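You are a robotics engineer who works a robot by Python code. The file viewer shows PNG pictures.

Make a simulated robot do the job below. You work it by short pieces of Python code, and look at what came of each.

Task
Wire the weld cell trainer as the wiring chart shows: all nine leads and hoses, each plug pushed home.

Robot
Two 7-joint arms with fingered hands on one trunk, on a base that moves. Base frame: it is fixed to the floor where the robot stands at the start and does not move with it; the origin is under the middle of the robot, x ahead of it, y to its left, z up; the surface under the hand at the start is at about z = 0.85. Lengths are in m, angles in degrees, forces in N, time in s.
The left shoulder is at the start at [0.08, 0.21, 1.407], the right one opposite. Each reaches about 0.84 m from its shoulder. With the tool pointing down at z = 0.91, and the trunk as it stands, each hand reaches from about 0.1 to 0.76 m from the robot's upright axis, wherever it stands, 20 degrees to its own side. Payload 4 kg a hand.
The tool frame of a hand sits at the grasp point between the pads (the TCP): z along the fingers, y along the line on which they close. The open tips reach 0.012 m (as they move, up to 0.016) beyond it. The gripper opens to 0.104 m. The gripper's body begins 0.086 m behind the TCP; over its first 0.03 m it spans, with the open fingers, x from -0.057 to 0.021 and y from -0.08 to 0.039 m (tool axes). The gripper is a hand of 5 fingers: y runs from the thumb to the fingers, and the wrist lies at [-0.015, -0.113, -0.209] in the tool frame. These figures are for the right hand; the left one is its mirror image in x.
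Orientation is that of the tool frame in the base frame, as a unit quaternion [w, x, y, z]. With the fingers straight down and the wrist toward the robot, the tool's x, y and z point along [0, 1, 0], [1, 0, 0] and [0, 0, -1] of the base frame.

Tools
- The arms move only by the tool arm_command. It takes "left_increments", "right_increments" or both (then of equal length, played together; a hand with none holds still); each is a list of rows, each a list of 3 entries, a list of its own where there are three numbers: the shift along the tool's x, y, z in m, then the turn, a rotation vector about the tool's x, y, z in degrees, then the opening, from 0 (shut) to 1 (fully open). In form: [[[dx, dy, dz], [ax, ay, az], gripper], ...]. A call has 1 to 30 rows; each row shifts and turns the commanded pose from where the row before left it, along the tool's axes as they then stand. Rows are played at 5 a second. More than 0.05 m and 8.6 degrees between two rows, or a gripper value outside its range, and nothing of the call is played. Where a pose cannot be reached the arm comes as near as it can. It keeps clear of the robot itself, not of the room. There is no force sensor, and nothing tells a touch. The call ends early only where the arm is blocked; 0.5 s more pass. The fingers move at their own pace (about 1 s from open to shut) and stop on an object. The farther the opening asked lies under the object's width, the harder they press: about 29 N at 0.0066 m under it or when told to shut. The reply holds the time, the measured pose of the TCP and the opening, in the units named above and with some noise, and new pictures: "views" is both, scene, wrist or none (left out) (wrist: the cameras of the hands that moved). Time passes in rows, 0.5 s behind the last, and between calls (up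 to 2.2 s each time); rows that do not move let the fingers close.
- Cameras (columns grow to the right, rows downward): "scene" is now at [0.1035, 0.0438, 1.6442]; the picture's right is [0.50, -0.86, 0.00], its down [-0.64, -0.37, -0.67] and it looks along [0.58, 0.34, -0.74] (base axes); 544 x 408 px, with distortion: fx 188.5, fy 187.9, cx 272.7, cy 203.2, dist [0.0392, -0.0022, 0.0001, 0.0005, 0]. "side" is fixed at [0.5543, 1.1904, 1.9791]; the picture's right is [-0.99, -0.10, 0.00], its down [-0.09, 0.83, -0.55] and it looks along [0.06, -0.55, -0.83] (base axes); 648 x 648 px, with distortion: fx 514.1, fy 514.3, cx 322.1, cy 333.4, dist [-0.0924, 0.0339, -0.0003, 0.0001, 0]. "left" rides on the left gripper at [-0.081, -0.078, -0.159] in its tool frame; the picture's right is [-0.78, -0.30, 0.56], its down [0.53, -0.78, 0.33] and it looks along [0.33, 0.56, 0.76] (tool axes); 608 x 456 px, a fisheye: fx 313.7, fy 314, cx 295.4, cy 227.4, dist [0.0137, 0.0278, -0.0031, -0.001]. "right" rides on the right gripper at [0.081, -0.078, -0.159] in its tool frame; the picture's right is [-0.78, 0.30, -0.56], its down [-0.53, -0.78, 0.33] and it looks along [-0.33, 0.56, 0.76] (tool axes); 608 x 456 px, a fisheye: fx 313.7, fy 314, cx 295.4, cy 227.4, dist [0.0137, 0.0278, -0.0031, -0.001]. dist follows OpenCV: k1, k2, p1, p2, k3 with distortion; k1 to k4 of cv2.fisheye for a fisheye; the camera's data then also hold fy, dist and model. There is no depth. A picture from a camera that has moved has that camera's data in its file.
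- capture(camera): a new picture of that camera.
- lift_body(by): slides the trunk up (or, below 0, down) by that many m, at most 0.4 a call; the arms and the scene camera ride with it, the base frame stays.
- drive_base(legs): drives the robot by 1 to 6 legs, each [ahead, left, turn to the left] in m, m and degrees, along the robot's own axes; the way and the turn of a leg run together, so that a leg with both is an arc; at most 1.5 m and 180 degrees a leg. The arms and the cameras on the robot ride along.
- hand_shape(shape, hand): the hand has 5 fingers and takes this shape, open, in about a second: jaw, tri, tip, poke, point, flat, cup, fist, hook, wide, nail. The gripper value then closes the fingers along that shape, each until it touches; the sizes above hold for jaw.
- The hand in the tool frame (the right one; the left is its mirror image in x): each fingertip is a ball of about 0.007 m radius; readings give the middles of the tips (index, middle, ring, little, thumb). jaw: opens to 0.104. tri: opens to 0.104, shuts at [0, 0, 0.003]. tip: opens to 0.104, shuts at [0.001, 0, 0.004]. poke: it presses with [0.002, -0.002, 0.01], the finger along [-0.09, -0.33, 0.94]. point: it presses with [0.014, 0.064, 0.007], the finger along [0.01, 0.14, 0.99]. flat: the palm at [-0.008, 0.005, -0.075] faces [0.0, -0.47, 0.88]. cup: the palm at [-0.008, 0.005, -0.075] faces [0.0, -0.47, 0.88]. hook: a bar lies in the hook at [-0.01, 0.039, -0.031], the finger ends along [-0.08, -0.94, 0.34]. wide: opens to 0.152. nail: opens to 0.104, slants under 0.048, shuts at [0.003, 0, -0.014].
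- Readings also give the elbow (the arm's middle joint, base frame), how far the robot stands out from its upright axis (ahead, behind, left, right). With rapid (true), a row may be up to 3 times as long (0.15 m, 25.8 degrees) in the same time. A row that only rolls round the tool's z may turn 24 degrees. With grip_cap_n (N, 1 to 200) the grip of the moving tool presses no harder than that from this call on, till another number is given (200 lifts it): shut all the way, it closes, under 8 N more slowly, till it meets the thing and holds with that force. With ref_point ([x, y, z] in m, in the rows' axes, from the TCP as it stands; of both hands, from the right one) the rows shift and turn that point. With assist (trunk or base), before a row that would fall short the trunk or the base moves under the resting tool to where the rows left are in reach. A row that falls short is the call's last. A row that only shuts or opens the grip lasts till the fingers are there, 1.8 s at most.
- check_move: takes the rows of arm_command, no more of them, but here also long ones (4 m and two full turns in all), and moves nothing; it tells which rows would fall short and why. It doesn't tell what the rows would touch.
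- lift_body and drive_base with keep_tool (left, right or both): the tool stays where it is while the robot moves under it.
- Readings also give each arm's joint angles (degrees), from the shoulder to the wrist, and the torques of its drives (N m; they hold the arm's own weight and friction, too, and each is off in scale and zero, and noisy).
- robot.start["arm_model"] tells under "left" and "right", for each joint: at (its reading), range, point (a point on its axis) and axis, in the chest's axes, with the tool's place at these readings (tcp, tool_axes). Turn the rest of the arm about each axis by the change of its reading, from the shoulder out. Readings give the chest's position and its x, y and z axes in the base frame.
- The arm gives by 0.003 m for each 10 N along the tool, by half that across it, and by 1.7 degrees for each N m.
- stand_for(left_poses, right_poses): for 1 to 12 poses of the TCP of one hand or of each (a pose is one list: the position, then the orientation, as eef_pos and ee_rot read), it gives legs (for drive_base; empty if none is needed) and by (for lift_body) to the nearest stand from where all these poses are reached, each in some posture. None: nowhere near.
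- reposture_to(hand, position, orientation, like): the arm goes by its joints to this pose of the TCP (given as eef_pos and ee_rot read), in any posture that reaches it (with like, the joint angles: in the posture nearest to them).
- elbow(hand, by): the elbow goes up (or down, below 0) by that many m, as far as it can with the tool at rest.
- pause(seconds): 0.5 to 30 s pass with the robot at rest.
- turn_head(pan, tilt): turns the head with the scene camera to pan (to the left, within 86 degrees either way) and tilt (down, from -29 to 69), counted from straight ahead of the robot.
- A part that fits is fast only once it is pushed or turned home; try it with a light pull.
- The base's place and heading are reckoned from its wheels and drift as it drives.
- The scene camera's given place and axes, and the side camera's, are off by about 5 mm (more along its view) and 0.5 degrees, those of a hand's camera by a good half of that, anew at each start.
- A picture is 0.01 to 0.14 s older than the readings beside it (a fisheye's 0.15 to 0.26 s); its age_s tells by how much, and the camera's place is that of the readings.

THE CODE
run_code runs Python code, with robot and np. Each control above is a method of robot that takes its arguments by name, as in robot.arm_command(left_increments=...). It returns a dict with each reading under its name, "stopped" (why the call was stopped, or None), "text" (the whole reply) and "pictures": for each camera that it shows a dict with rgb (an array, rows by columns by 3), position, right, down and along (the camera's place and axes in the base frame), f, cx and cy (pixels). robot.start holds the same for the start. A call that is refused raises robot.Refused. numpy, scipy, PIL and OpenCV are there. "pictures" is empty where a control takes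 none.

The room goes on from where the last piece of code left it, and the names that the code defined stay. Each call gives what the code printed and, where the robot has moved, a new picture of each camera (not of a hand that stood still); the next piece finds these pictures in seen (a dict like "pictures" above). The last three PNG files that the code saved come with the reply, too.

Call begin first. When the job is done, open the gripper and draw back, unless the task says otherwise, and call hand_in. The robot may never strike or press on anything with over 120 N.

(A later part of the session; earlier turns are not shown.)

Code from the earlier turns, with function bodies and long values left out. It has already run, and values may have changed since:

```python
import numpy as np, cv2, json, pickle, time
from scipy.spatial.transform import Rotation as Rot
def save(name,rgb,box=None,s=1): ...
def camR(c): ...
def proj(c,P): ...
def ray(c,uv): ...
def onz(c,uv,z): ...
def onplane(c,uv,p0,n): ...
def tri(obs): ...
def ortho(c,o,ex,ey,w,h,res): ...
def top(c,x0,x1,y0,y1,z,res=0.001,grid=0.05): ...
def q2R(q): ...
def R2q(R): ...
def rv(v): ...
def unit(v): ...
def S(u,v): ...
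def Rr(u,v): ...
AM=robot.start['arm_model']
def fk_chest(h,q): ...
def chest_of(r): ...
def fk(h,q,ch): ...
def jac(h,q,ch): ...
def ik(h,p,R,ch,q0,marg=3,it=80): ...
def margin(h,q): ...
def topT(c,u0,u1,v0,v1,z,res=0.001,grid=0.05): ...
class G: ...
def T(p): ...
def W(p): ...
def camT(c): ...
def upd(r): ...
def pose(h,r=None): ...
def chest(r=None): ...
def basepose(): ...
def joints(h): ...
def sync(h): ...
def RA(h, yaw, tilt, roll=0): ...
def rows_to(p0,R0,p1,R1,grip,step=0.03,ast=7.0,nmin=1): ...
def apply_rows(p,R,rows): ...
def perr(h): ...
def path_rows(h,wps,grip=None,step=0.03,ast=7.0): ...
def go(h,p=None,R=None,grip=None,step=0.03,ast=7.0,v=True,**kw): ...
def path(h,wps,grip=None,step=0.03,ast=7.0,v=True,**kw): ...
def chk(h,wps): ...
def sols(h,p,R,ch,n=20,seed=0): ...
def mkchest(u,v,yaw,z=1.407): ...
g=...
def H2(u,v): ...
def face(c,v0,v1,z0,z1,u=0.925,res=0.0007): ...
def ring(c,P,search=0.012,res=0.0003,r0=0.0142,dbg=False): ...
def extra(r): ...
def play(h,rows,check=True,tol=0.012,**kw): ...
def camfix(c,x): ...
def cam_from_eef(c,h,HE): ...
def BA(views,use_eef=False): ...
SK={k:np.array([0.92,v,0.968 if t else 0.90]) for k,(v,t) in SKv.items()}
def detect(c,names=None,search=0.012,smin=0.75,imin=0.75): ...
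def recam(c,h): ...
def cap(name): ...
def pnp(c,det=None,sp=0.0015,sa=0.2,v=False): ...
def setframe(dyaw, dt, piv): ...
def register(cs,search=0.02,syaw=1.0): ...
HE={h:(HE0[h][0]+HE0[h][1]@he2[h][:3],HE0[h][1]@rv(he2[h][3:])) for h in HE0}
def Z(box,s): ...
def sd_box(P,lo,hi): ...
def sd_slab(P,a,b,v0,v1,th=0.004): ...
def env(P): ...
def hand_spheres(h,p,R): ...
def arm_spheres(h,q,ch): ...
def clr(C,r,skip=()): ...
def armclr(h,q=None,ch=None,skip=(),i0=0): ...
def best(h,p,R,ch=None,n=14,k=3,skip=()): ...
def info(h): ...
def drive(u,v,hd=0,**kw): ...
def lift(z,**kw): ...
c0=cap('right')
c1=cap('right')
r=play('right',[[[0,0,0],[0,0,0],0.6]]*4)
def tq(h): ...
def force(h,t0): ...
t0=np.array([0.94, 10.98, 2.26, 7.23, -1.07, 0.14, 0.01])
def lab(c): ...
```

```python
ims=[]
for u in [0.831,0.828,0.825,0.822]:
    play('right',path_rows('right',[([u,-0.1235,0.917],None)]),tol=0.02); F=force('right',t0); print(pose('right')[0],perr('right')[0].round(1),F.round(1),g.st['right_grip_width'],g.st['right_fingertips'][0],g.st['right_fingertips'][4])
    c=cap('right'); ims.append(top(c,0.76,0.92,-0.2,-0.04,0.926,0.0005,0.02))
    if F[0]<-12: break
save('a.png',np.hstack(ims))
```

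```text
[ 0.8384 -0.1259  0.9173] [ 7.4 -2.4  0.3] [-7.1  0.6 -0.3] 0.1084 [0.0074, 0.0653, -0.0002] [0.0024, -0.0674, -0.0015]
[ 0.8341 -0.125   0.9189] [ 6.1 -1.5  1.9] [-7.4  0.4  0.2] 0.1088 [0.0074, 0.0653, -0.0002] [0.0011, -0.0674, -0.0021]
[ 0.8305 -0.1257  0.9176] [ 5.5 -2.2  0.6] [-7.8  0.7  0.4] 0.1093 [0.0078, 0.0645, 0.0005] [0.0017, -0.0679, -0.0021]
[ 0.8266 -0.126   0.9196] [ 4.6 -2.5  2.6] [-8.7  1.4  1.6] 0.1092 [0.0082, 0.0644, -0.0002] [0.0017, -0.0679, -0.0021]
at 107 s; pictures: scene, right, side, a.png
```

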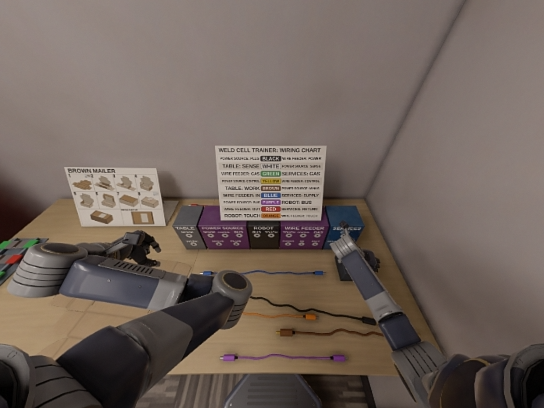

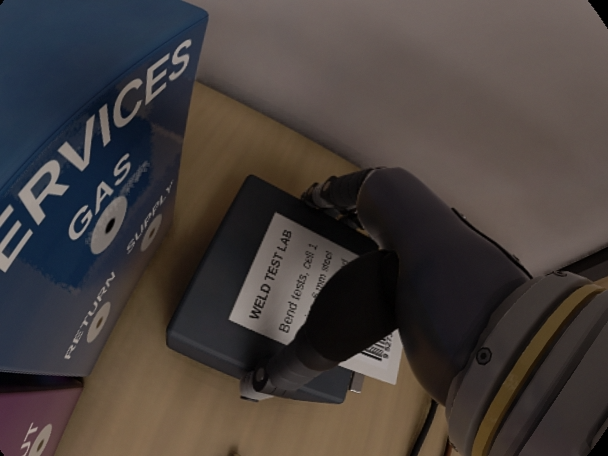

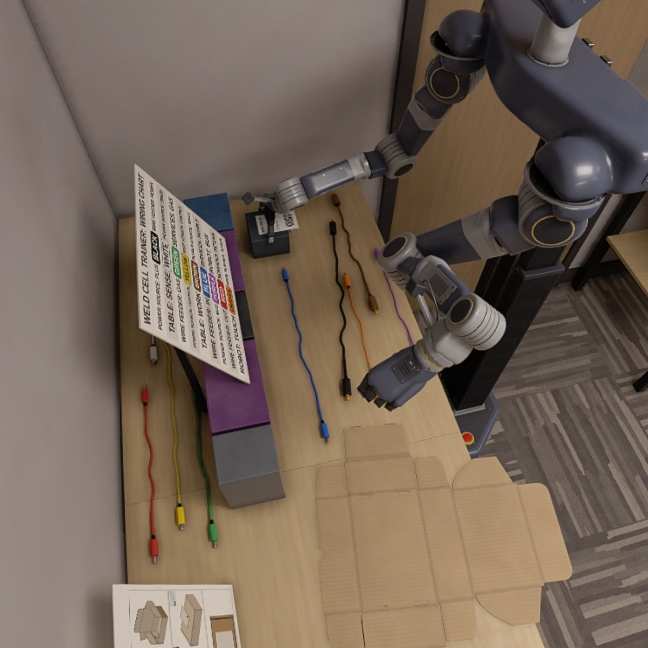

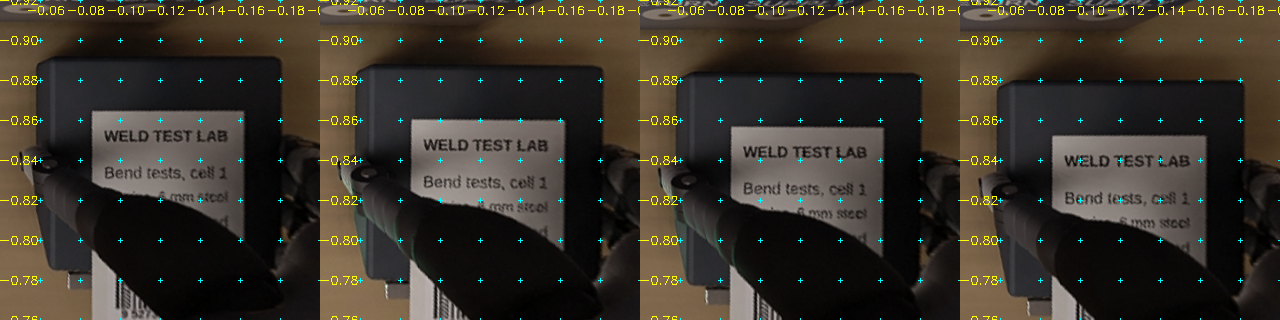

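```python
play('right',path_rows('right',[([0.77,-0.16,0.917],None),([0.712,-0.222,0.917],None)],step=0.008),tol=0.02); info('right'); print(force('right',t0))
p,_=pose('right')
go('right',[p[0],p[1]+0.002,0.917],v=False)
go('right',grip=0.86); go('right',[p[0],p[1]+0.002,0.99],step=0.015)
go('right',[0.72,-0.08,1.03],RA('right',10,30))
upd(robot.hand_shape(shape='tip',hand='right')); go('right',grip=0.35,grip_cap_n=200)
c=pnp(cap('right'),v=True); save('a.png',top(c,0.56,0.92,-0.34,0.1,0.926,0.0006,0.02))
```

```text
right p [ 0.7189 -0.215   0.9199] err [6.9 7.  2.9] [ 0.3 -0.5  0.7] w 0.1064 q [ 90.  -3. -62.  90. -32. -63.  73.] elb [0.39 0.03 1.11] clr (0.096, 'prn', 12)
[-9.5609 -8.0353 -0.3282]
right p [ 0.7189 -0.2168  0.919 ] err [-0.  -3.8  2. ] [ 0.   0.1 -0.2] w 0.1309 q [ 89.  -2. -63.  90. -33. -65.  76.] elb [0.39 0.03 1.11] clr (0.094, 'prn', 12)
right p [ 0.7196 -0.2171  0.9919] err [ 0.6 -4.   1.9] [ 0.   0.1 -0.2] w 0.131 q [ 85.   4. -63. 101. -27. -80.  73.] elb [ 0.39 -0.    1.11] clr (0.12, 'rwall', 12)
right p [ 0.7178 -0.0839  1.029 ] err [-2.2 -3.9 -1. ] [-0.2 -0.1 -0.1] w 0.131 q [ 72. -34. -46. 119. -37. -49.  62.] elb [0.33 0.18 1.17] clr (0.196, 'prn', 12)
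right p [ 0.7182 -0.0839  1.0293] err [-1.8 -3.9 -0.7] [-0.1 -0.1 -0.1] w 0.0329 q [ 72. -34. -46. 119. -37. -49.  62.] elb [0.34 0.18 1.17] clr (0.196, 'prn', 12)
pnp n 7 rms 0.027 dp mm [0.4 1.6 1.6] da [-0.04  0.02 -0.05]
at 119 s; pictures: scene, right, side, a.png
```

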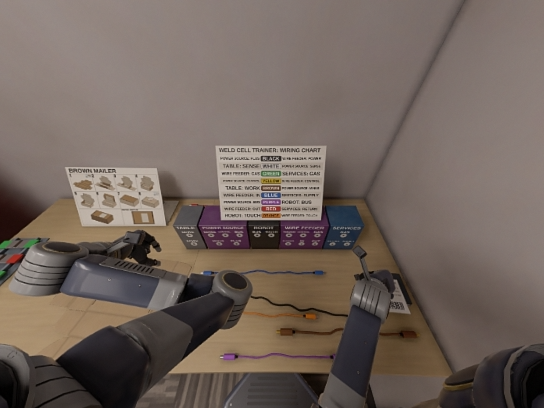

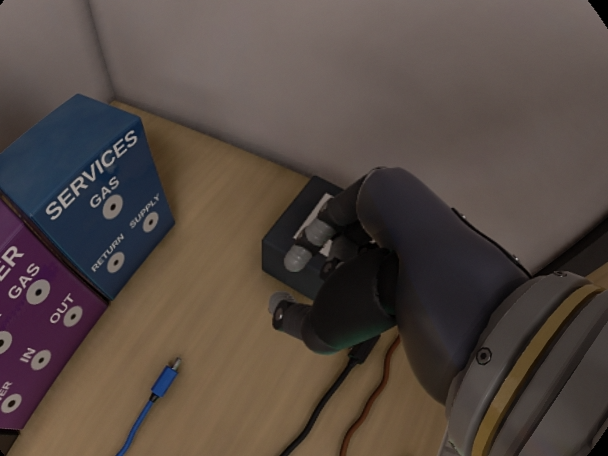

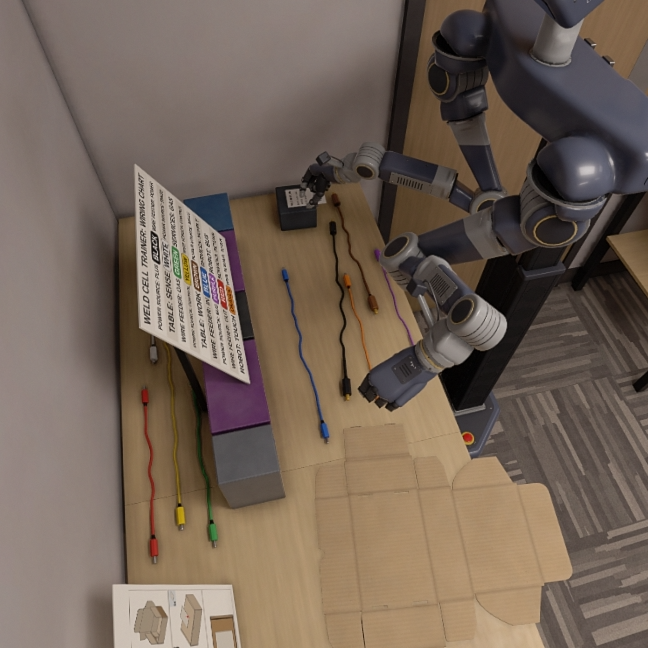

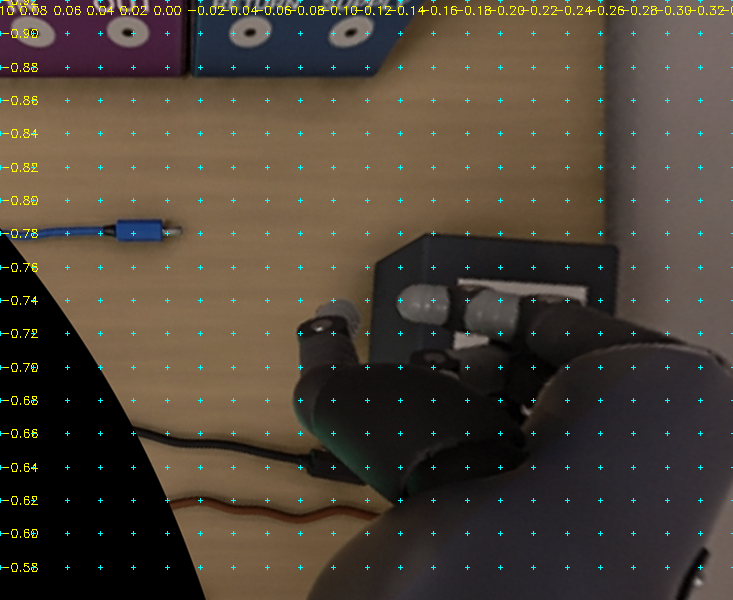

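```python
lib8=r'''
def tq(h): return np.array(g.st[h+'_joint torques'])
def force(h,t0):
    J=jac(h,joints(h),chest())[:3]; w=np.array([1/.6,1/.8,1/.5,1/.5,1/.2,1/.2,1/.1])
    return np.linalg.lstsq(J.T*w[:,None],(tq(h)-t0)*w,rcond=None)[0]
def avgpose(h,n=4):
    ps=[];Rs=[]
    for i in range(n):
        upd(robot.pause(seconds=0.5)); p,R=pose(h); ps.append(p);Rs.append(R)
    return np.mean(ps,0),Rot.from_matrix(Rs).mean().as_matrix()
def syncavg(h,n=3): g.cmd[h]=avgpose(h,n)
def repost(h,p,R,like=None):
    kw={} if like is None else {'like':[float(x) for x in like]}
    r=upd(robot.reposture_to(hand=h,position=[float(x) for x in W(p)],orientation=R2q(g.RT@R),**kw)); print(extra(r))
    g.cmd[h]=(np.array(p,float),R); info(h); sync(h)
def elbow(h,by):
    r=upd(robot.elbow(hand=h,by=by)); info(h)
def jpath(h,q1,ch=None,n=12):
    q0=joints(h); ch=ch or chest()
    for t in np.linspace(0,1,n):
        q=q0+(q1-q0)*t; p,R,pts,_=fk(h,q,ch); print('  ',p.round(2),pts[3].round(2),armclr(h,q,ch))
'''
open('lib8.py','w').write(lib8); exec(lib8)
g.prn=np.array([0.724,-0.212])
sync('right');sync('left')
print('left'); s=best('left',[0.66,0.66,1.15],RA('left',-70,15),n=30,k=12)
print('right'); s=best('right',[0.803,0.02,0.95],RA('right',90,0),n=20,k=6)
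```

```text
left
   m 12 [  95.   25.  -37.  114.   48. -102.   -8.] elb [0.38 0.54 1.13] arm (0.221, 'card', 23) hand (0.263, 'boxes', 0)
   m 9 [  83.   23.  -22.  114.   44. -106.  -12.] elb [0.41 0.53 1.12] arm (0.219, 'card', 23) hand (0.263, 'boxes', 0)
   m 6 [ 21. 118. 128. 115. 110.  72.  66.] elb [0.65 0.51 1.56] arm (0.412, 'boxes', 15) hand (0.263, 'boxes', 0)
   m 5 [   5.   74.   94.  115.  -37. -110.  -87.] elb [0.69 0.43 1.33] arm (0.296, 'chart', 23) hand (0.263, 'boxes', 0)
   m 5 [   5.   74.   94.  114.  -37. -110.  -86.] elb [0.69 0.43 1.32] arm (0.296, 'chart', 23) hand (0.263, 'boxes', 0)
   m 4 [  5.  73.  93. 115. 143. 111.  94.] elb [0.69 0.43 1.32] arm (0.295, 'chart', 23) hand (0.263, 'boxes', 0)
   m 4 [  5.  72.  93. 115. 144. 111.  95.] elb [0.69 0.43 1.32] arm (0.294, 'chart', 23) hand (0.263, 'boxes', 0)
   m 3 [   5.   71.   92.  114.  -35. -112.  -84.] elb [0.69 0.43 1.31] arm (0.293, 'chart', 23) hand (0.263, 'boxes', 0)
   m 3 [  57.   21.    8.  114.   35. -112.  -20.] elb [0.46 0.51 1.12] arm (0.208, 'table', 23) hand (0.263, 'boxes', 0)
   m 3 [  57.   21.    8.  114.   35. -112.  -20.] elb [0.46 0.51 1.12] arm (0.208, 'table', 23) hand (0.263, 'boxes', 0)
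   m 3 [  56.   21.    9.  114.   35. -112.  -20.] elb [0.46 0.5  1.12] arm (0.208, 'table', 23) hand (0.263, 'boxes', 0)
   m 3 [  85.   23.  -25.  114. -136.  105.  169.] elb [0.4  0.53 1.12] arm (0.219, 'card', 23) hand (0.263, 'boxes', 0)
right
   m 52 [-30.   2.  33.  95.   0. -60.  -2.] elb [0.39 0.02 1.11] arm (0.188, 'boxes', 15) hand (0.068, 'boxes', 1)
   m 52 [-40.   2.  43.  95.   0. -60.  -3.] elb [0.39 0.02 1.11] arm (0.188, 'boxes', 15) hand (0.068, 'boxes', 1)
   m 52 [ 12.   2. -12.  95.   1. -60.  -1.] elb [0.39 0.01 1.1 ] arm (0.188, 'boxes', 15) hand (0.068, 'boxes', 1)
   m 52 [ 52.   3. -53.  95.   1. -60.   1.] elb [ 0.39 -0.    1.11] arm (0.188, 'boxes', 15) hand (0.068, 'boxes', 1)
   m 52 [ 29.   2. -28.  95.   1. -60.  -0.] elb [0.39 0.01 1.1 ] arm (0.188, 'boxes', 15) hand (0.068, 'boxes', 1)
   m 52 [-32.   2.  34.  95.   0. -60.  -2.] elb [0.39 0.02 1.11] arm (0.188, 'boxes', 15) hand (0.068, 'boxes', 1)
at 119 s; pictures: none, as the robot has not moved
```

```python
go('left',[0.72,0.66,1.03],RA('left',-70,10)); elbow('left',-0.1)
go('right',[0.76,-0.02,1.0],RA('right',45,10)); go('right',[0.803,0.022,0.93],RA('right',90,0)); elbow('right',-0.05)
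syncavg('right'); go('right',[0.803,0.022,0.905],RA('right',90,0))
c=cap('right'); c=pnp(c,v=True); save('a.png',c['rgb'],(200,200,400,400),5); save('b.png',top(c,0.76,0.85,-0.04,0.10,0.858,0.00015,0.01))
```

```text
left p [0.7187 0.66   1.0308] err [-1.3 -0.   0.8] [-0.2  0.  -0.1] w 0.0292 q [-12.  36.  88. 102.   0. -91. -57.] elb [0.58 0.38 1.16] clr (0.25, 'boxes', 12)
left p [0.719  0.6602 1.0307] err [-1.   0.2  0.7] [-0.2  0.  -0.1] w 0.0292 q [ 13.  13.  44. 102.  20. -86. -32.] elb [0.46 0.43 1.11] clr (0.2, 'table', 23)
right p [ 0.7639 -0.0181  1.0025] err [3.9 1.9 2.5] [-0.1  0.1  0.2] w 0.0341 q [ 68. -12. -62. 110. -26. -68.  40.] elb [0.36 0.07 1.12] clr (0.197, 'boxes', 12)
right p [0.8049 0.0225 0.9331] err [1.9 0.5 3.1] [0.3 0.1 0.3] w 0.0341 q [ 58.   2. -59.  92.   2. -56.   0.] elb [0.39 0.   1.11] clr (0.127, 'boxes', 12)
right p [0.8046 0.0223 0.9331] err [1.6 0.3 3.1] [ 0.5 -0.2  0.1] w 0.0341 q [ 59.   1. -58.  92.   2. -56.  -0.] elb [0.39 0.01 1.11] clr (0.127, 'boxes', 12)
right p [0.8023 0.0231 0.9041] err [-0.7  1.1 -0.9] [-0.1  0.2  0. ] w 0.0341 q [ 58.   0. -58.  88.   1. -51.  -1.] elb [0.39 0.01 1.11] clr (0.128, 'boxes', 12)
pnp n 5 rms 0.038 dp mm [-2.7  1.4  7.4] da [ 0.07 -0.21 -0.04]
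at 129 s; pictures: scene, right, left, side, a.png, b.png
```

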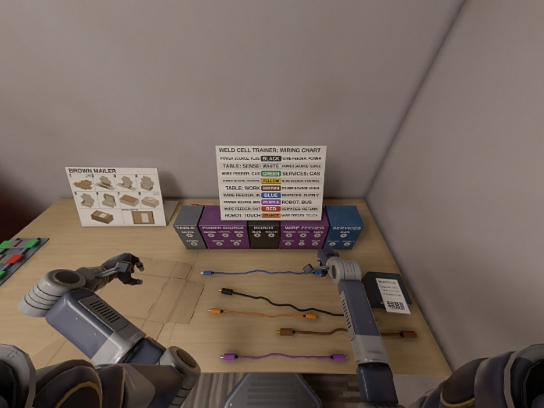

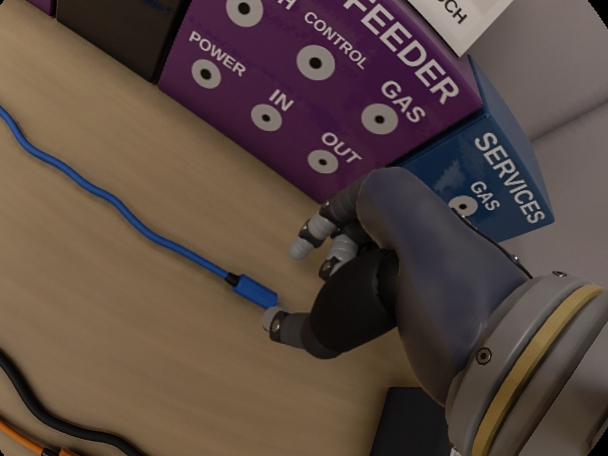

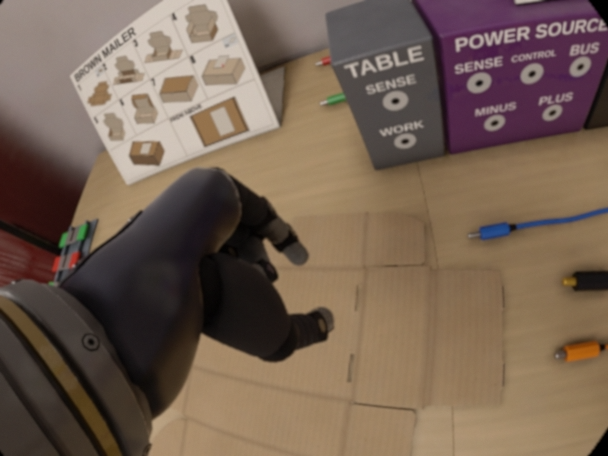

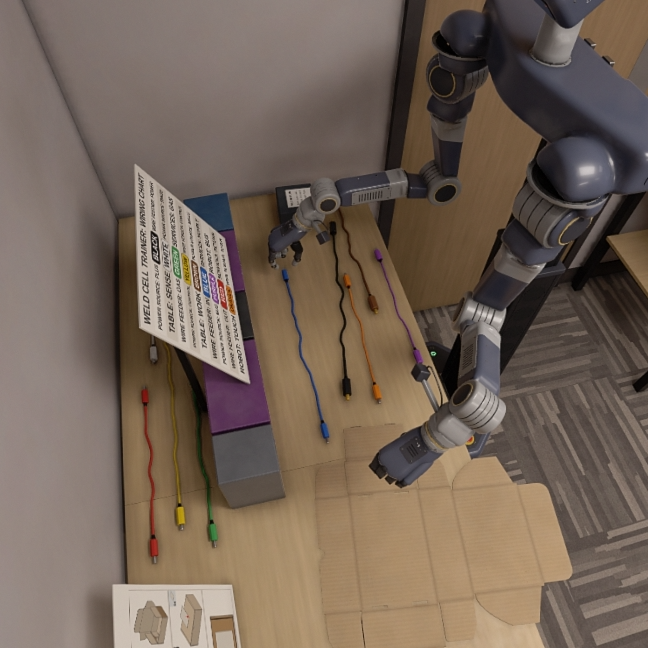

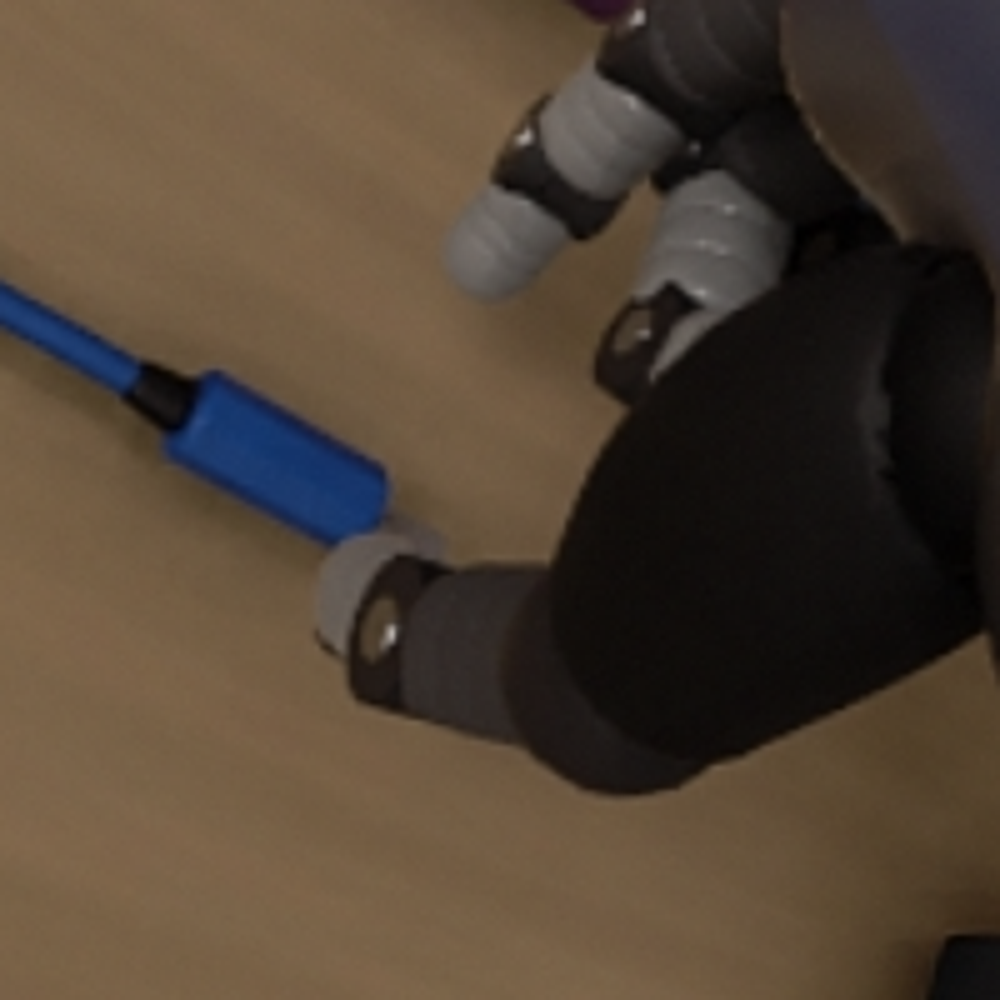

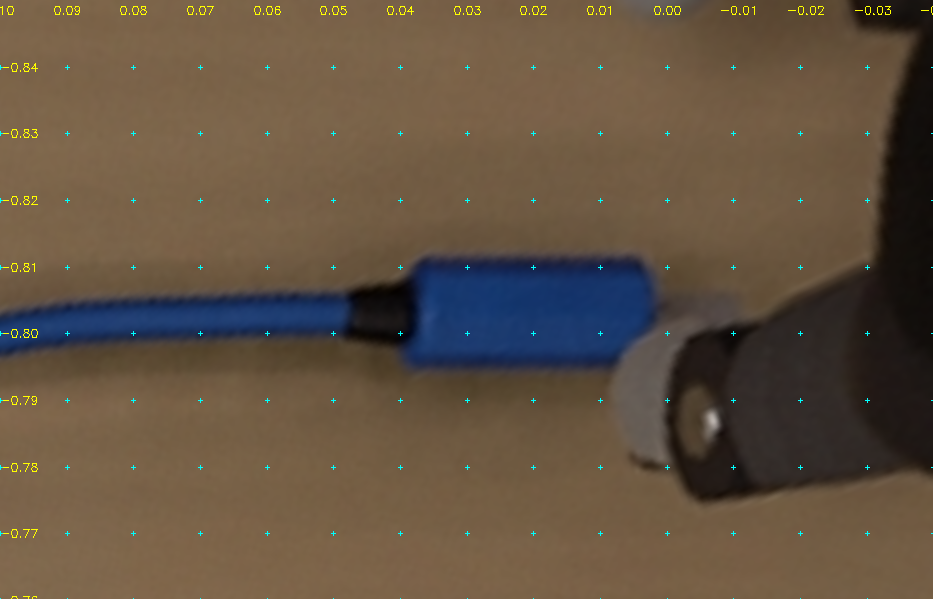

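```python
lib9=r'''
def cap(name,wait=True):
    if wait: upd(robot.pause(seconds=0.5))
    r=upd(robot.capture(camera=name)); c=camT(r['pictures'][name]); c['raw']={k:v for k,v in r['pictures'][name].items() if k!='rgb'}
    c['st']={k:v for k,v in g.st.items() if k not in('pictures','text')}
    if name in('left','right'): c=recam(c,name)
    return c
def tips(h,r=None):
    r=r or g.st; p,R=pose(h,r); return p+np.array(r[h+'_fingertips'])@R.T
'''
open('lib9.py','w').write(lib9); exec(lib9)
c=pnp(cap('right'),v=True)
go('right',[0.803,0.021,0.872],step=0.01); go('right',[0.803,0.021,0.868]); t0=tq('right')
for z in [0.866,0.864,0.862,0.861,0.860,0.859,0.858]:
    go('right',[0.803,0.021,z],v=False); F=force('right',t0); print(z,pose('right')[0],F.round(1),tips('right')[[0,4],2])
    if F[2]<-3: break
```

```text
pnp n 6 rms 0.053 dp mm [-2.5  0.4  1.4] da [0.09 0.02 0.08]
right p [0.802  0.0218 0.8703] err [-1.   0.8 -1.7] [-0.2  0.   0. ] w 0.0341 q [ 58.   0. -57.  81.   1. -44.  -1.] elb [0.39 0.01 1.11] clr (0.106, 'table', 12)
right p [0.8038 0.023  0.8674] err [ 0.8  2.  -0.6] [-0.2  0.   0. ] w 0.0341 q [ 58.   1. -57.  80.   1. -44.  -0.] elb [0.39 0.   1.11] clr (0.104, 'table', 12)
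0.866 [0.8026 0.0215 0.8653] [ 0.4  0.2 -0.5] [0.8612 0.862 ]
0.864 [0.804  0.0213 0.8626] [ 0.2  0.1 -0.2] [0.8585 0.8593]
0.862 [0.8023 0.0219 0.8615] [ 1.  -0.7 -3.6] [0.8575 0.8582]
at 133 s; pictures: scene, right, side
```

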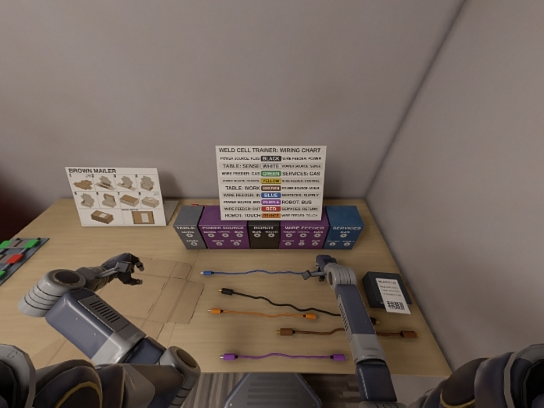

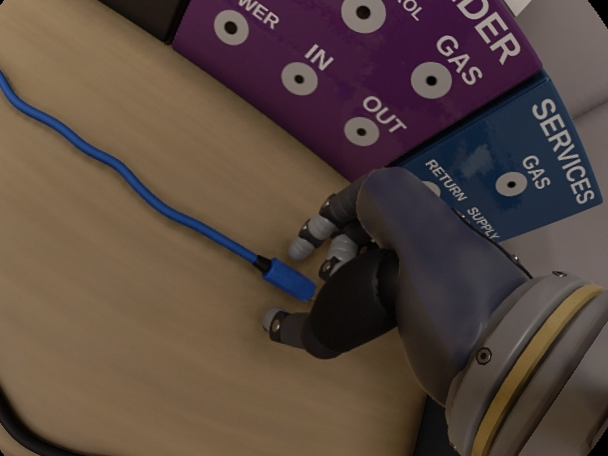

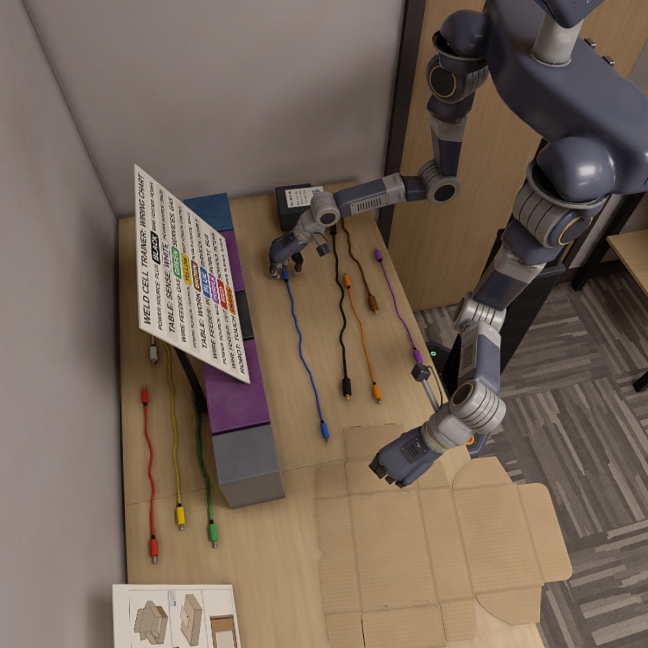

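```python
go('right',[0.803,0.021,0.8625],grip=0.22,v=False); print(g.st['right_fingertips'][0],g.st['right_fingertips'][4],force('right',t0))
c0=cap('right')
go('right',grip=0.0,grip_cap_n=20); c1=cap('right'); print(g.st['right_grip_width'],g.st['right_fingertips'][0],g.st['right_fingertips'][4],force('right',t0))
go('right',[0.803,0.021,0.90],step=0.008); c2=cap('right'); print(g.st['right_grip_width'],g.st['right_fingertips'][0],g.st['right_fingertips'][4],force('right',t0))
save('a.png',np.hstack([c['rgb'][220:340,220:340] for c in [c0,c1,c2]]),None,4)
```

```text
[0.0003, 0.0178, 0.004] [0.0011, -0.0202, 0.0027] [-1.2323 -0.6096 -0.011 ]
right p [0.8052 0.022  0.8632] err [2.2 1.  0.7] [-0.3  0.1  0.1] w 0.0064 q [ 57.   2. -57.  79.   1. -43.   0.] elb [0.39 0.   1.1 ] clr (0.097, 'table', 12)
0.0081 [0.0024, 0.0118, 0.0046] [-0.0005, -0.0107, 0.0023] [-1.0015  1.0096 -3.0268]
right p [0.8032 0.0226 0.9   ] err [0.2 1.6 0. ] [-0.3  0.4  0.2] w 0.007 q [ 57.   1. -56.  86.   1. -50.  -1.] elb [0.39 0.01 1.11] clr (0.127, 'boxes', 12)
0.007 [0.001, 0.0126, 0.0038] [-0.0005, -0.0107, 0.0023] [-1.5663 -0.2909  2.4864]
at 138 s; pictures: scene, right, side, a.png
```

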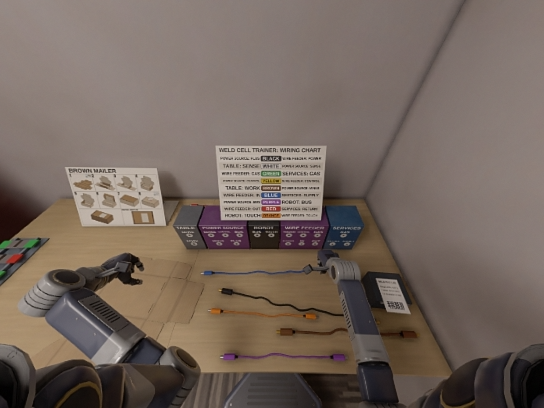

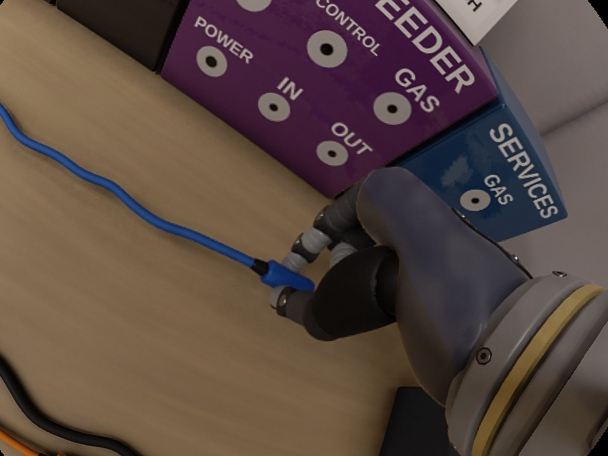

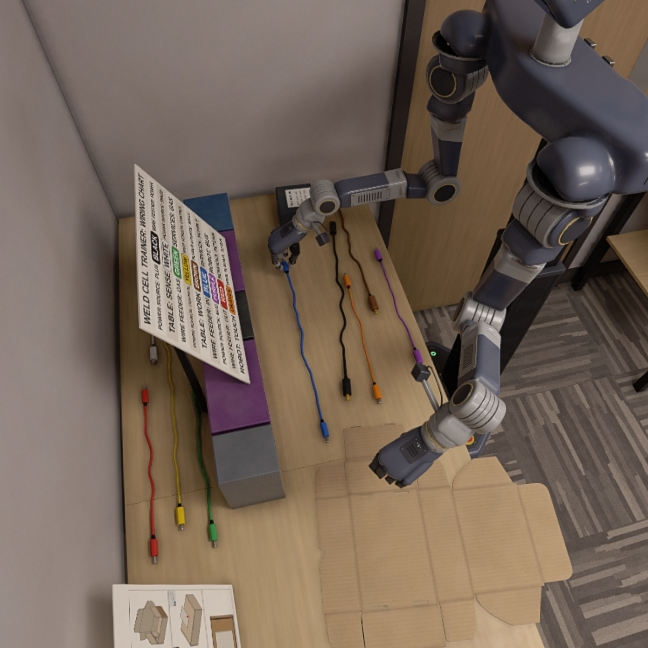

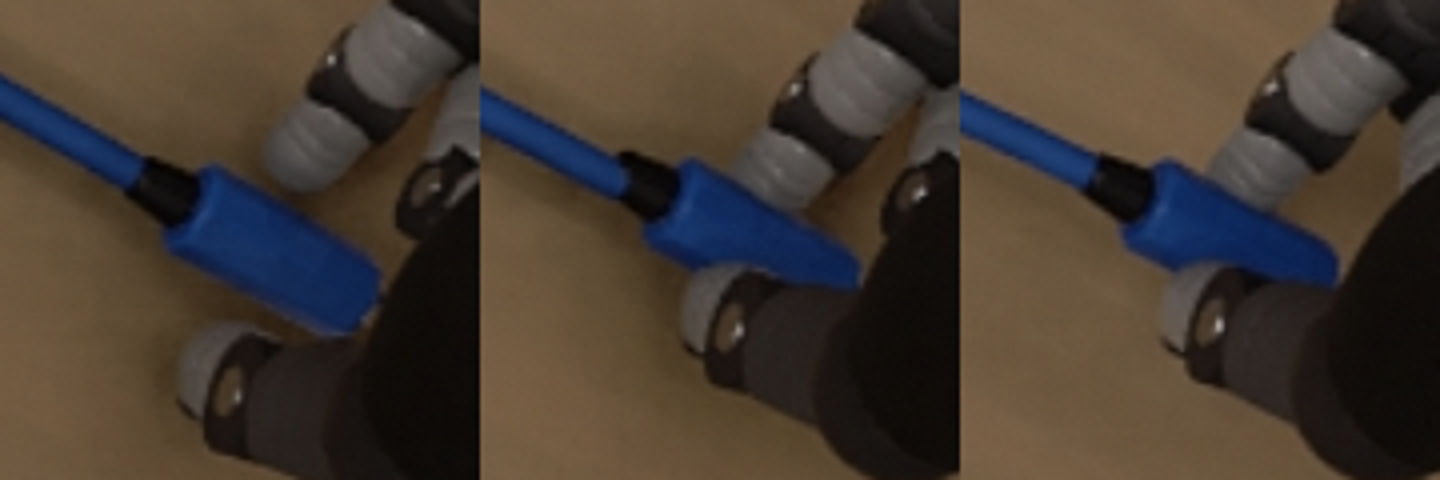

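```python
go('right',[0.78,0.0,0.89],RA('right',135,0),step=0.01,ast=5); c1=cap('right')
go('right',[0.80,-0.04,0.885],RA('right',175,0),step=0.01,ast=5); c2=cap('right'); print(g.st['right_fingertips'][0],g.st['right_fingertips'][4])
save('a.png',np.hstack([c['rgb'][220:340,220:340] for c in [c1,c2]]),None,4)
```

```text
right p [0.779  0.0024 0.8883] err [-1.   2.4 -1.7] [-0.2  0.1 -0. ] w 0.007 q [ 66.  12. -58.  78.  43. -64. -64.] elb [ 0.41 -0.04  1.11] clr (0.099, 'prn', 12)
right p [ 0.8018 -0.0364  0.8849] err [ 1.8  3.6 -0.1] [-0.4  0.2  0.5] w 0.007 q [  48.   38.  -58.   48.   70.  -78. -101.] elb [ 0.51 -0.13  1.16] clr (0.06, 'boxes', 14)
[0.001, 0.0126, 0.0038] [0.0022, -0.0114, 0.0025]
at 144 s; pictures: scene, right, side, a.png
```

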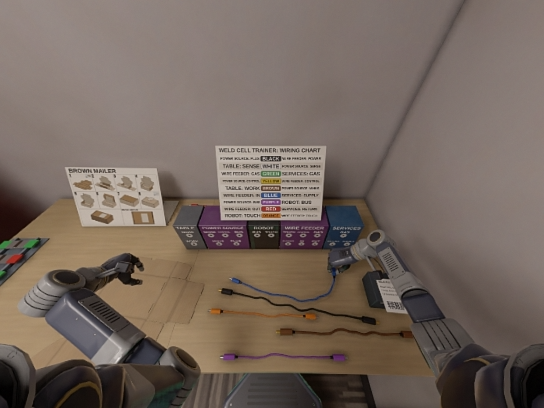

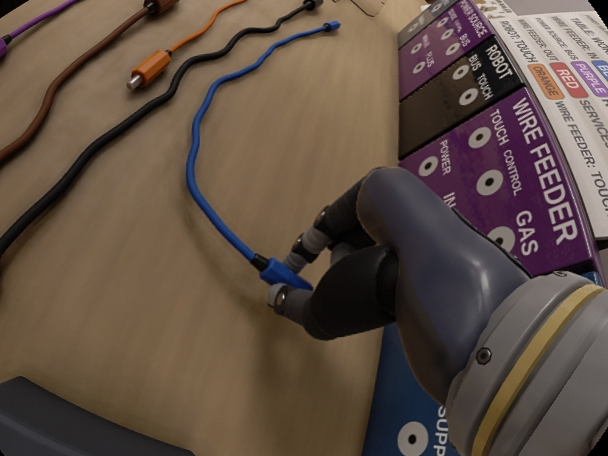

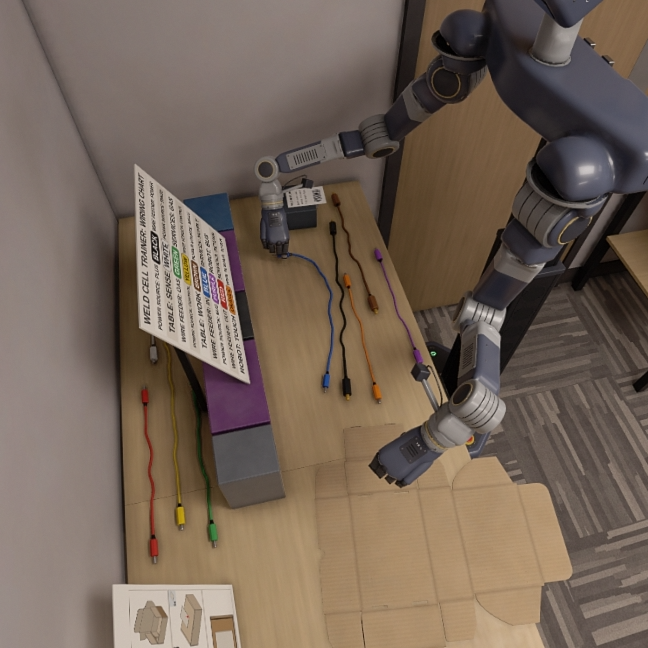

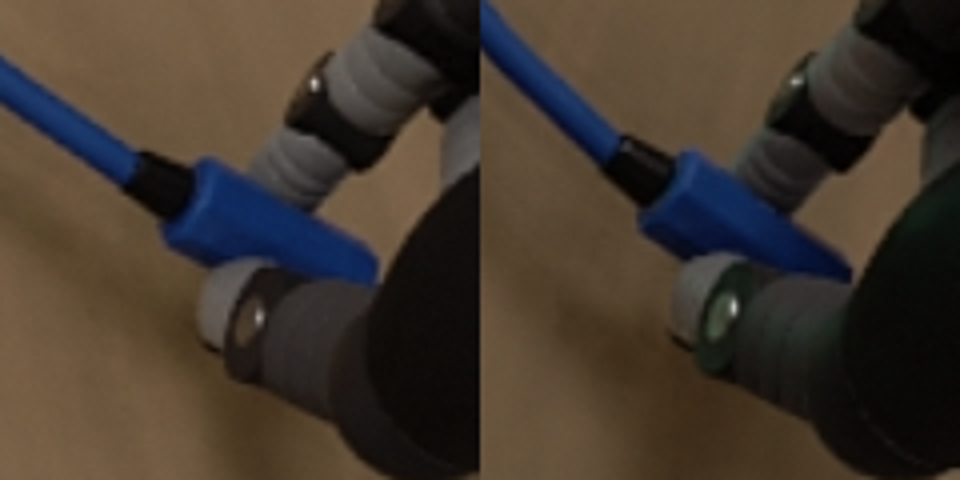

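```python
go('right',[0.81,-0.04,0.8635],RA('right',185,0),step=0.007,ast=4)
go('right',grip=0.35); c1=cap('right')
go('right',[0.80,-0.04,0.94],step=0.015)
go('right',[0.76,-0.03,0.97],RA('right',90,5))
go('right',[0.77,-0.05,0.94],RA('right',0,22)); elbow('right',-0.04)
c2=pnp(cap('right'),v=True)
save('a.png',top(c2,0.66,0.90,-0.14,0.12,0.858,0.0003,0.02))
```

```text
right p [ 0.8089 -0.0388  0.8621] err [-1.1  1.2 -1.4] [-0.3  0.2 -0.1] w 0.007 q [  38.   43.  -56.   33.   75.  -78. -114.] elb [ 0.55 -0.12  1.18] clr (0.028, 'boxes', 14)
right p [ 0.8083 -0.0389  0.8622] err [-1.7  1.1 -1.3] [-0.3  0.2  0. ] w 0.0364 q [  38.   43.  -56.   33.   75.  -78. -114.] elb [ 0.55 -0.12  1.18] clr (0.028, 'boxes', 14)
right p [ 0.7994 -0.0381  0.9386] err [-0.6  1.9 -1.4] [-0.3  0.  -0.1] w 0.0364 q [  48.   42.  -59.   55.   72.  -88. -101.] elb [ 0.52 -0.15  1.18] clr (0.067, 'boxes', 12)
right p [ 0.7593 -0.027   0.9684] err [-0.7  3.  -1.6] [-0.3  0.2 -0. ] w 0.0364 q [ 79.  -9. -56. 104.  12. -67. -26.] elb [0.38 0.06 1.11] clr (0.155, 'prn', 12)
right p [ 0.7681 -0.0467  0.9398] err [-1.9  3.3 -0.2] [-0.6 -0.   0. ] w 0.0364 q [101. -44. -65.  91. -75. -42.  86.] elb [0.43 0.22 1.19] clr (0.134, 'boxes', 15)
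right p [ 0.7703 -0.0473  0.9398] err [ 0.3  2.7 -0.2] [-0.5  0.3  0.4] w 0.0364 q [ 94. -33. -71.  91. -67. -53.  92.] elb [0.4  0.18 1.16] clr (0.134, 'boxes', 15)
pnp n 5 rms 0.027 dp mm [-1.9  0.2 -0.3] da [-0.09 -0.01 -0.06]
at 160 s; pictures: scene, right, side, a.png
```

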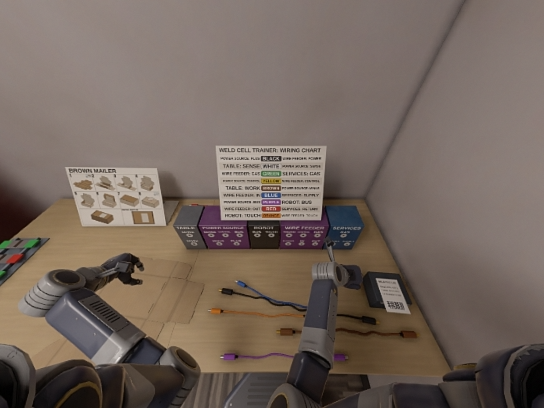

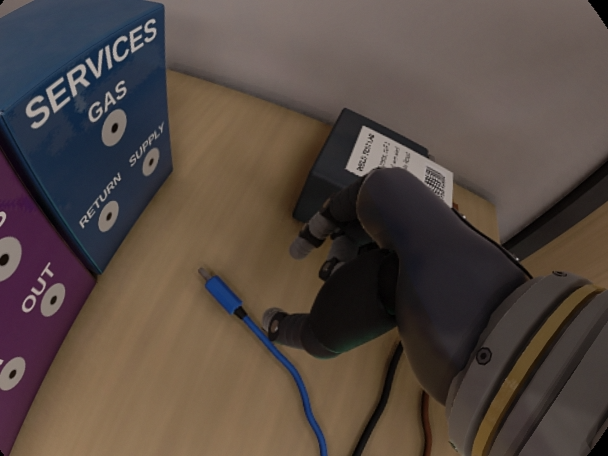

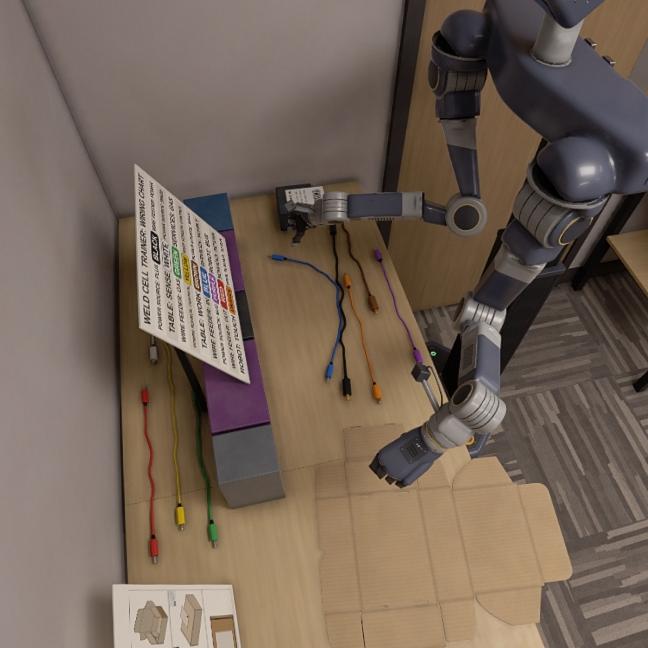

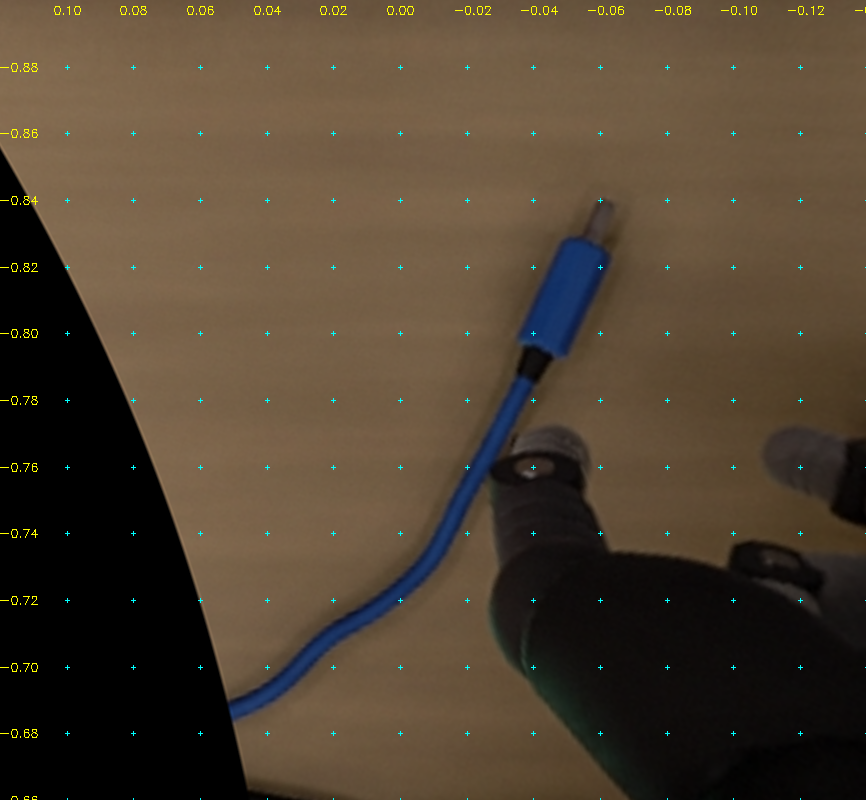

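```python
lib10=r'''
PP=np.array([0,-0.0003,0.0033])
def other(h): return 'left' if h=='right' else 'right'
def cam_at(h,p,R):
    c=dict(f=313.7,fy=314.0,cx=295.4,cy=227.4,dist=np.array([0.0137,0.0278,-0.0031,-0.001]),model='fisheye',position=p+R@HE[h][0])
    c['right'],c['down'],c['along']=(R@HE[h][1]).T; return c
def segclr(a,b,C,r):
    e=b-a; t=np.clip((C-a)@e/(e@e),0,1); return float((np.linalg.norm(a+t[:,None]*e-C,axis=1)-r).min())
def plan_obs(h,tgt,work,ch=None,n=1500,seed=0,az=(10,45),el=(8,35),dist=(0.24,0.42),side=None,show=3,q0=None,wq=0.002):
    # work: list of (C,r) sphere sets of the working arm
    ch=ch or chest(); rs=np.random.RandomState(seed); tgt=np.array(tgt,float); out=[]
    side=side or (1 if h=='left' else -1); q0=joints(h) if q0 is None else q0
    Cw=np.vstack([w[0] for w in work]); rw=np.concatenate([w[1] for w in work])
    far=np.linalg.norm(Cw-tgt,axis=1)>0.075
    c0=cam_at(h,np.zeros(3),np.eye(3)); Ch,rh=hand_spheres(h,np.zeros(3),np.eye(3))
    Ch=np.vstack([Ch[:15],[[0,0.015,0],[0,-0.015,0]]]); rh=np.r_[rh[:15],.016,.016]
    for i in range(n):
        a=np.radians(rs.uniform(*az)); e=np.radians(rs.uniform(*el)); D=rs.uniform(*dist)
        w=np.array([-np.sin(a)*np.cos(e),side*np.cos(a)*np.cos(e),np.sin(e)]); O=tgt+D*w
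        if segclr(O,tgt,Cw[far],rw[far])<0.005: continue
        uv=np.array([rs.uniform(60,550),rs.uniform(55,400)]); vt=ray(c0,uv)
        if np.hypot(*(uv-[295,227]))>255: continue
        if segclr(c0['position'],c0['position']+vt*0.3,Ch,rh)<0.022: continue
        R=Rot.align_vectors([-w],[vt])[0].as_matrix(); R=rv(w*rs.uniform(0,360))@R
        p=O-R@HE[h][0]; C,r=hand_spheres(h,p,R); C=np.vstack([C,p]); r=np.r_[r,0.025]
        if clr(C,r)[0]<0.035: continue
        if (np.linalg.norm(C[:,None]-Cw[None],axis=2)-r[:,None]-rw[None]).min()<0.03: continue
        if np.linalg.norm(C[14]-(ch[0]+ch[1]@np.array(AM[h]['point'][1])))>0.585: continue
        q,er=ik(h,p,R,ch,q0,marg=10,it=40)
        if er>1e-3: continue
        C,r=arm_spheres(h,q,ch)
        if clr(C,r)[0]<0.03 or (np.linalg.norm(C[:,None]-Cw[None],axis=2)-r[:,None]-rw[None]).min()<0.03: continue
        out.append((D+0.25*e+0.1*a+wq*np.abs(q-q0).mean()-0.001*min(margin(h,q),30),p,R,q,D,np.degrees(a),np.degrees(e),uv))
    out.sort(key=lambda o:o[0]); print(len(out),'found')
    for o in out[:show]: print(round(o[0],3),'p',o[1].round(3),'z',o[2][:,2].round(2),'q',o[3].round(0),'D,az,el',round(o[4],2),round(o[5]),round(o[6]),o[7].round(0))
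    return out
def workset(h,sock,tilt=30,ch=None,q0=None,yaws=(0,)):
    ch=ch or chest(); out=[]
    for du in [-0.018,-0.07]:
      for yw in yaws:
        R=RA(h,yw,tilt); p=SK[sock]+[du,0,0]-R@PP; q,e=ik(h,p,R,ch,joints(h) if q0 is None else q0)
        if e>1e-3: print('work pose not reached',e)
        out.append(arm_spheres(h,q,ch))
    return out
'''
open('lib10.py','w').write(lib10); exec(lib10)
t=time.time(); O=plan_obs('left',SK['S.supply']+[-0.03,0,0],workset('right','S.supply'),n=12000,show=6,dist=(0.24,0.5)); print(time.time()-t)
```

```text
work pose not reached 0.1212991932348331
work pose not reached 0.052738856307936476
775 found
0.523 p [0.689 0.117 0.946] z [-0.42 -0.87  0.25] q [-25.  19.  19.  44.  63. -84.  44.] D,az,el 0.4 12 15 [485.  60.]
0.532 p [0.85  0.139 0.914] z [ 0.51 -0.32 -0.8 ] q [-35.  10.   3.  59.  21.   6. -18.] D,az,el 0.36 38 16 [484. 101.]
0.539 p [0.768 0.096 0.924] z [ 0.35 -0.88 -0.3 ] q [-47.  24.  39.  58.  32. -78. 139.] D,az,el 0.41 11 12 [421. 361.]
0.542 p [0.747 0.073 0.949] z [ 0.09 -1.   -0.02] q [-40.  15.  20.  64.  49. -64. 100.] D,az,el 0.38 12 19 [478. 231.]
0.543 p [0.819 0.118 0.931] z [ 0.71 -0.07 -0.71] q [-25.   7. -15.  68.   5.  -6. -44.] D,az,el 0.39 42 10 [335. 100.]
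0.548 p [0.796 0.091 0.981] z [ 0.45 -0.88  0.13] q [-45.  18.  37.  61.  59. -67. 119.] D,az,el 0.42 10 12 [399. 229.]
13.642995595932007
at 160 s; pictures: none, as the robot has not moved
```

```python
go('right',[0.78,-0.06,1.0],RA('right',0,30))
s=best('right',[0.80,-0.06,1.0],RA('right',0,30),n=20,k=5)
jpath('right',s[0][1],n=7)
```

```text
right p [ 0.7788 -0.0563  0.9999] err [-1.2  3.7 -0.1] [-0.5  0.   0.4] w 0.0364 q [ 90. -34. -70. 102. -62. -52.  88.] elb [0.39 0.18 1.16] clr (0.187, 'boxes', 15)
   m 37 [-60.   2.  53.  98. -43. -78. 108.] elb [0.39 0.02 1.11] arm (0.17, 'boxes', 15) hand (0.106, 'prn', 0)
   m 36 [-33.   2.  25.  98. -42. -79. 109.] elb [0.39 0.01 1.11] arm (0.17, 'boxes', 15) hand (0.106, 'prn', 0)
   m 35 [ 27.   2. -37.  98. -41. -80. 110.] elb [0.39 0.   1.11] arm (0.17, 'boxes', 15) hand (0.106, 'prn', 0)
   m 35 [ 35.   2. -45.  98. -41. -80. 111.] elb [0.39 0.   1.11] arm (0.17, 'boxes', 15) hand (0.106, 'prn', 0)
   m 34 [ 46.   3. -57.  98. -40. -81. 111.] elb [ 0.4  -0.    1.11] arm (0.17, 'boxes', 15) hand (0.106, 'prn', 0)
   [ 0.78 -0.06  1.  ] [0.39 0.18 1.16] (0.106, 'prn', 0)
   [ 0.71 -0.07  0.94] [0.33 0.14 1.15] (0.059, 'prn', 0)
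   [ 0.68 -0.11  0.93] [0.3  0.08 1.13] (0.024, 'prn', 0)
   [ 0.69 -0.15  0.95] [0.31 0.03 1.12] (0.039, 'prn', 0)
   [ 0.73 -0.16  0.97] [0.34 0.   1.11] (0.059, 'prn', 3)
   [ 0.78 -0.12  1.  ] [ 0.37 -0.    1.11] (0.087, 'prn', 8)
   [ 0.8  -0.06  1.  ] [0.39 0.02 1.11] (0.106, 'prn', 0)
at 161 s; pictures: scene, right, side
```

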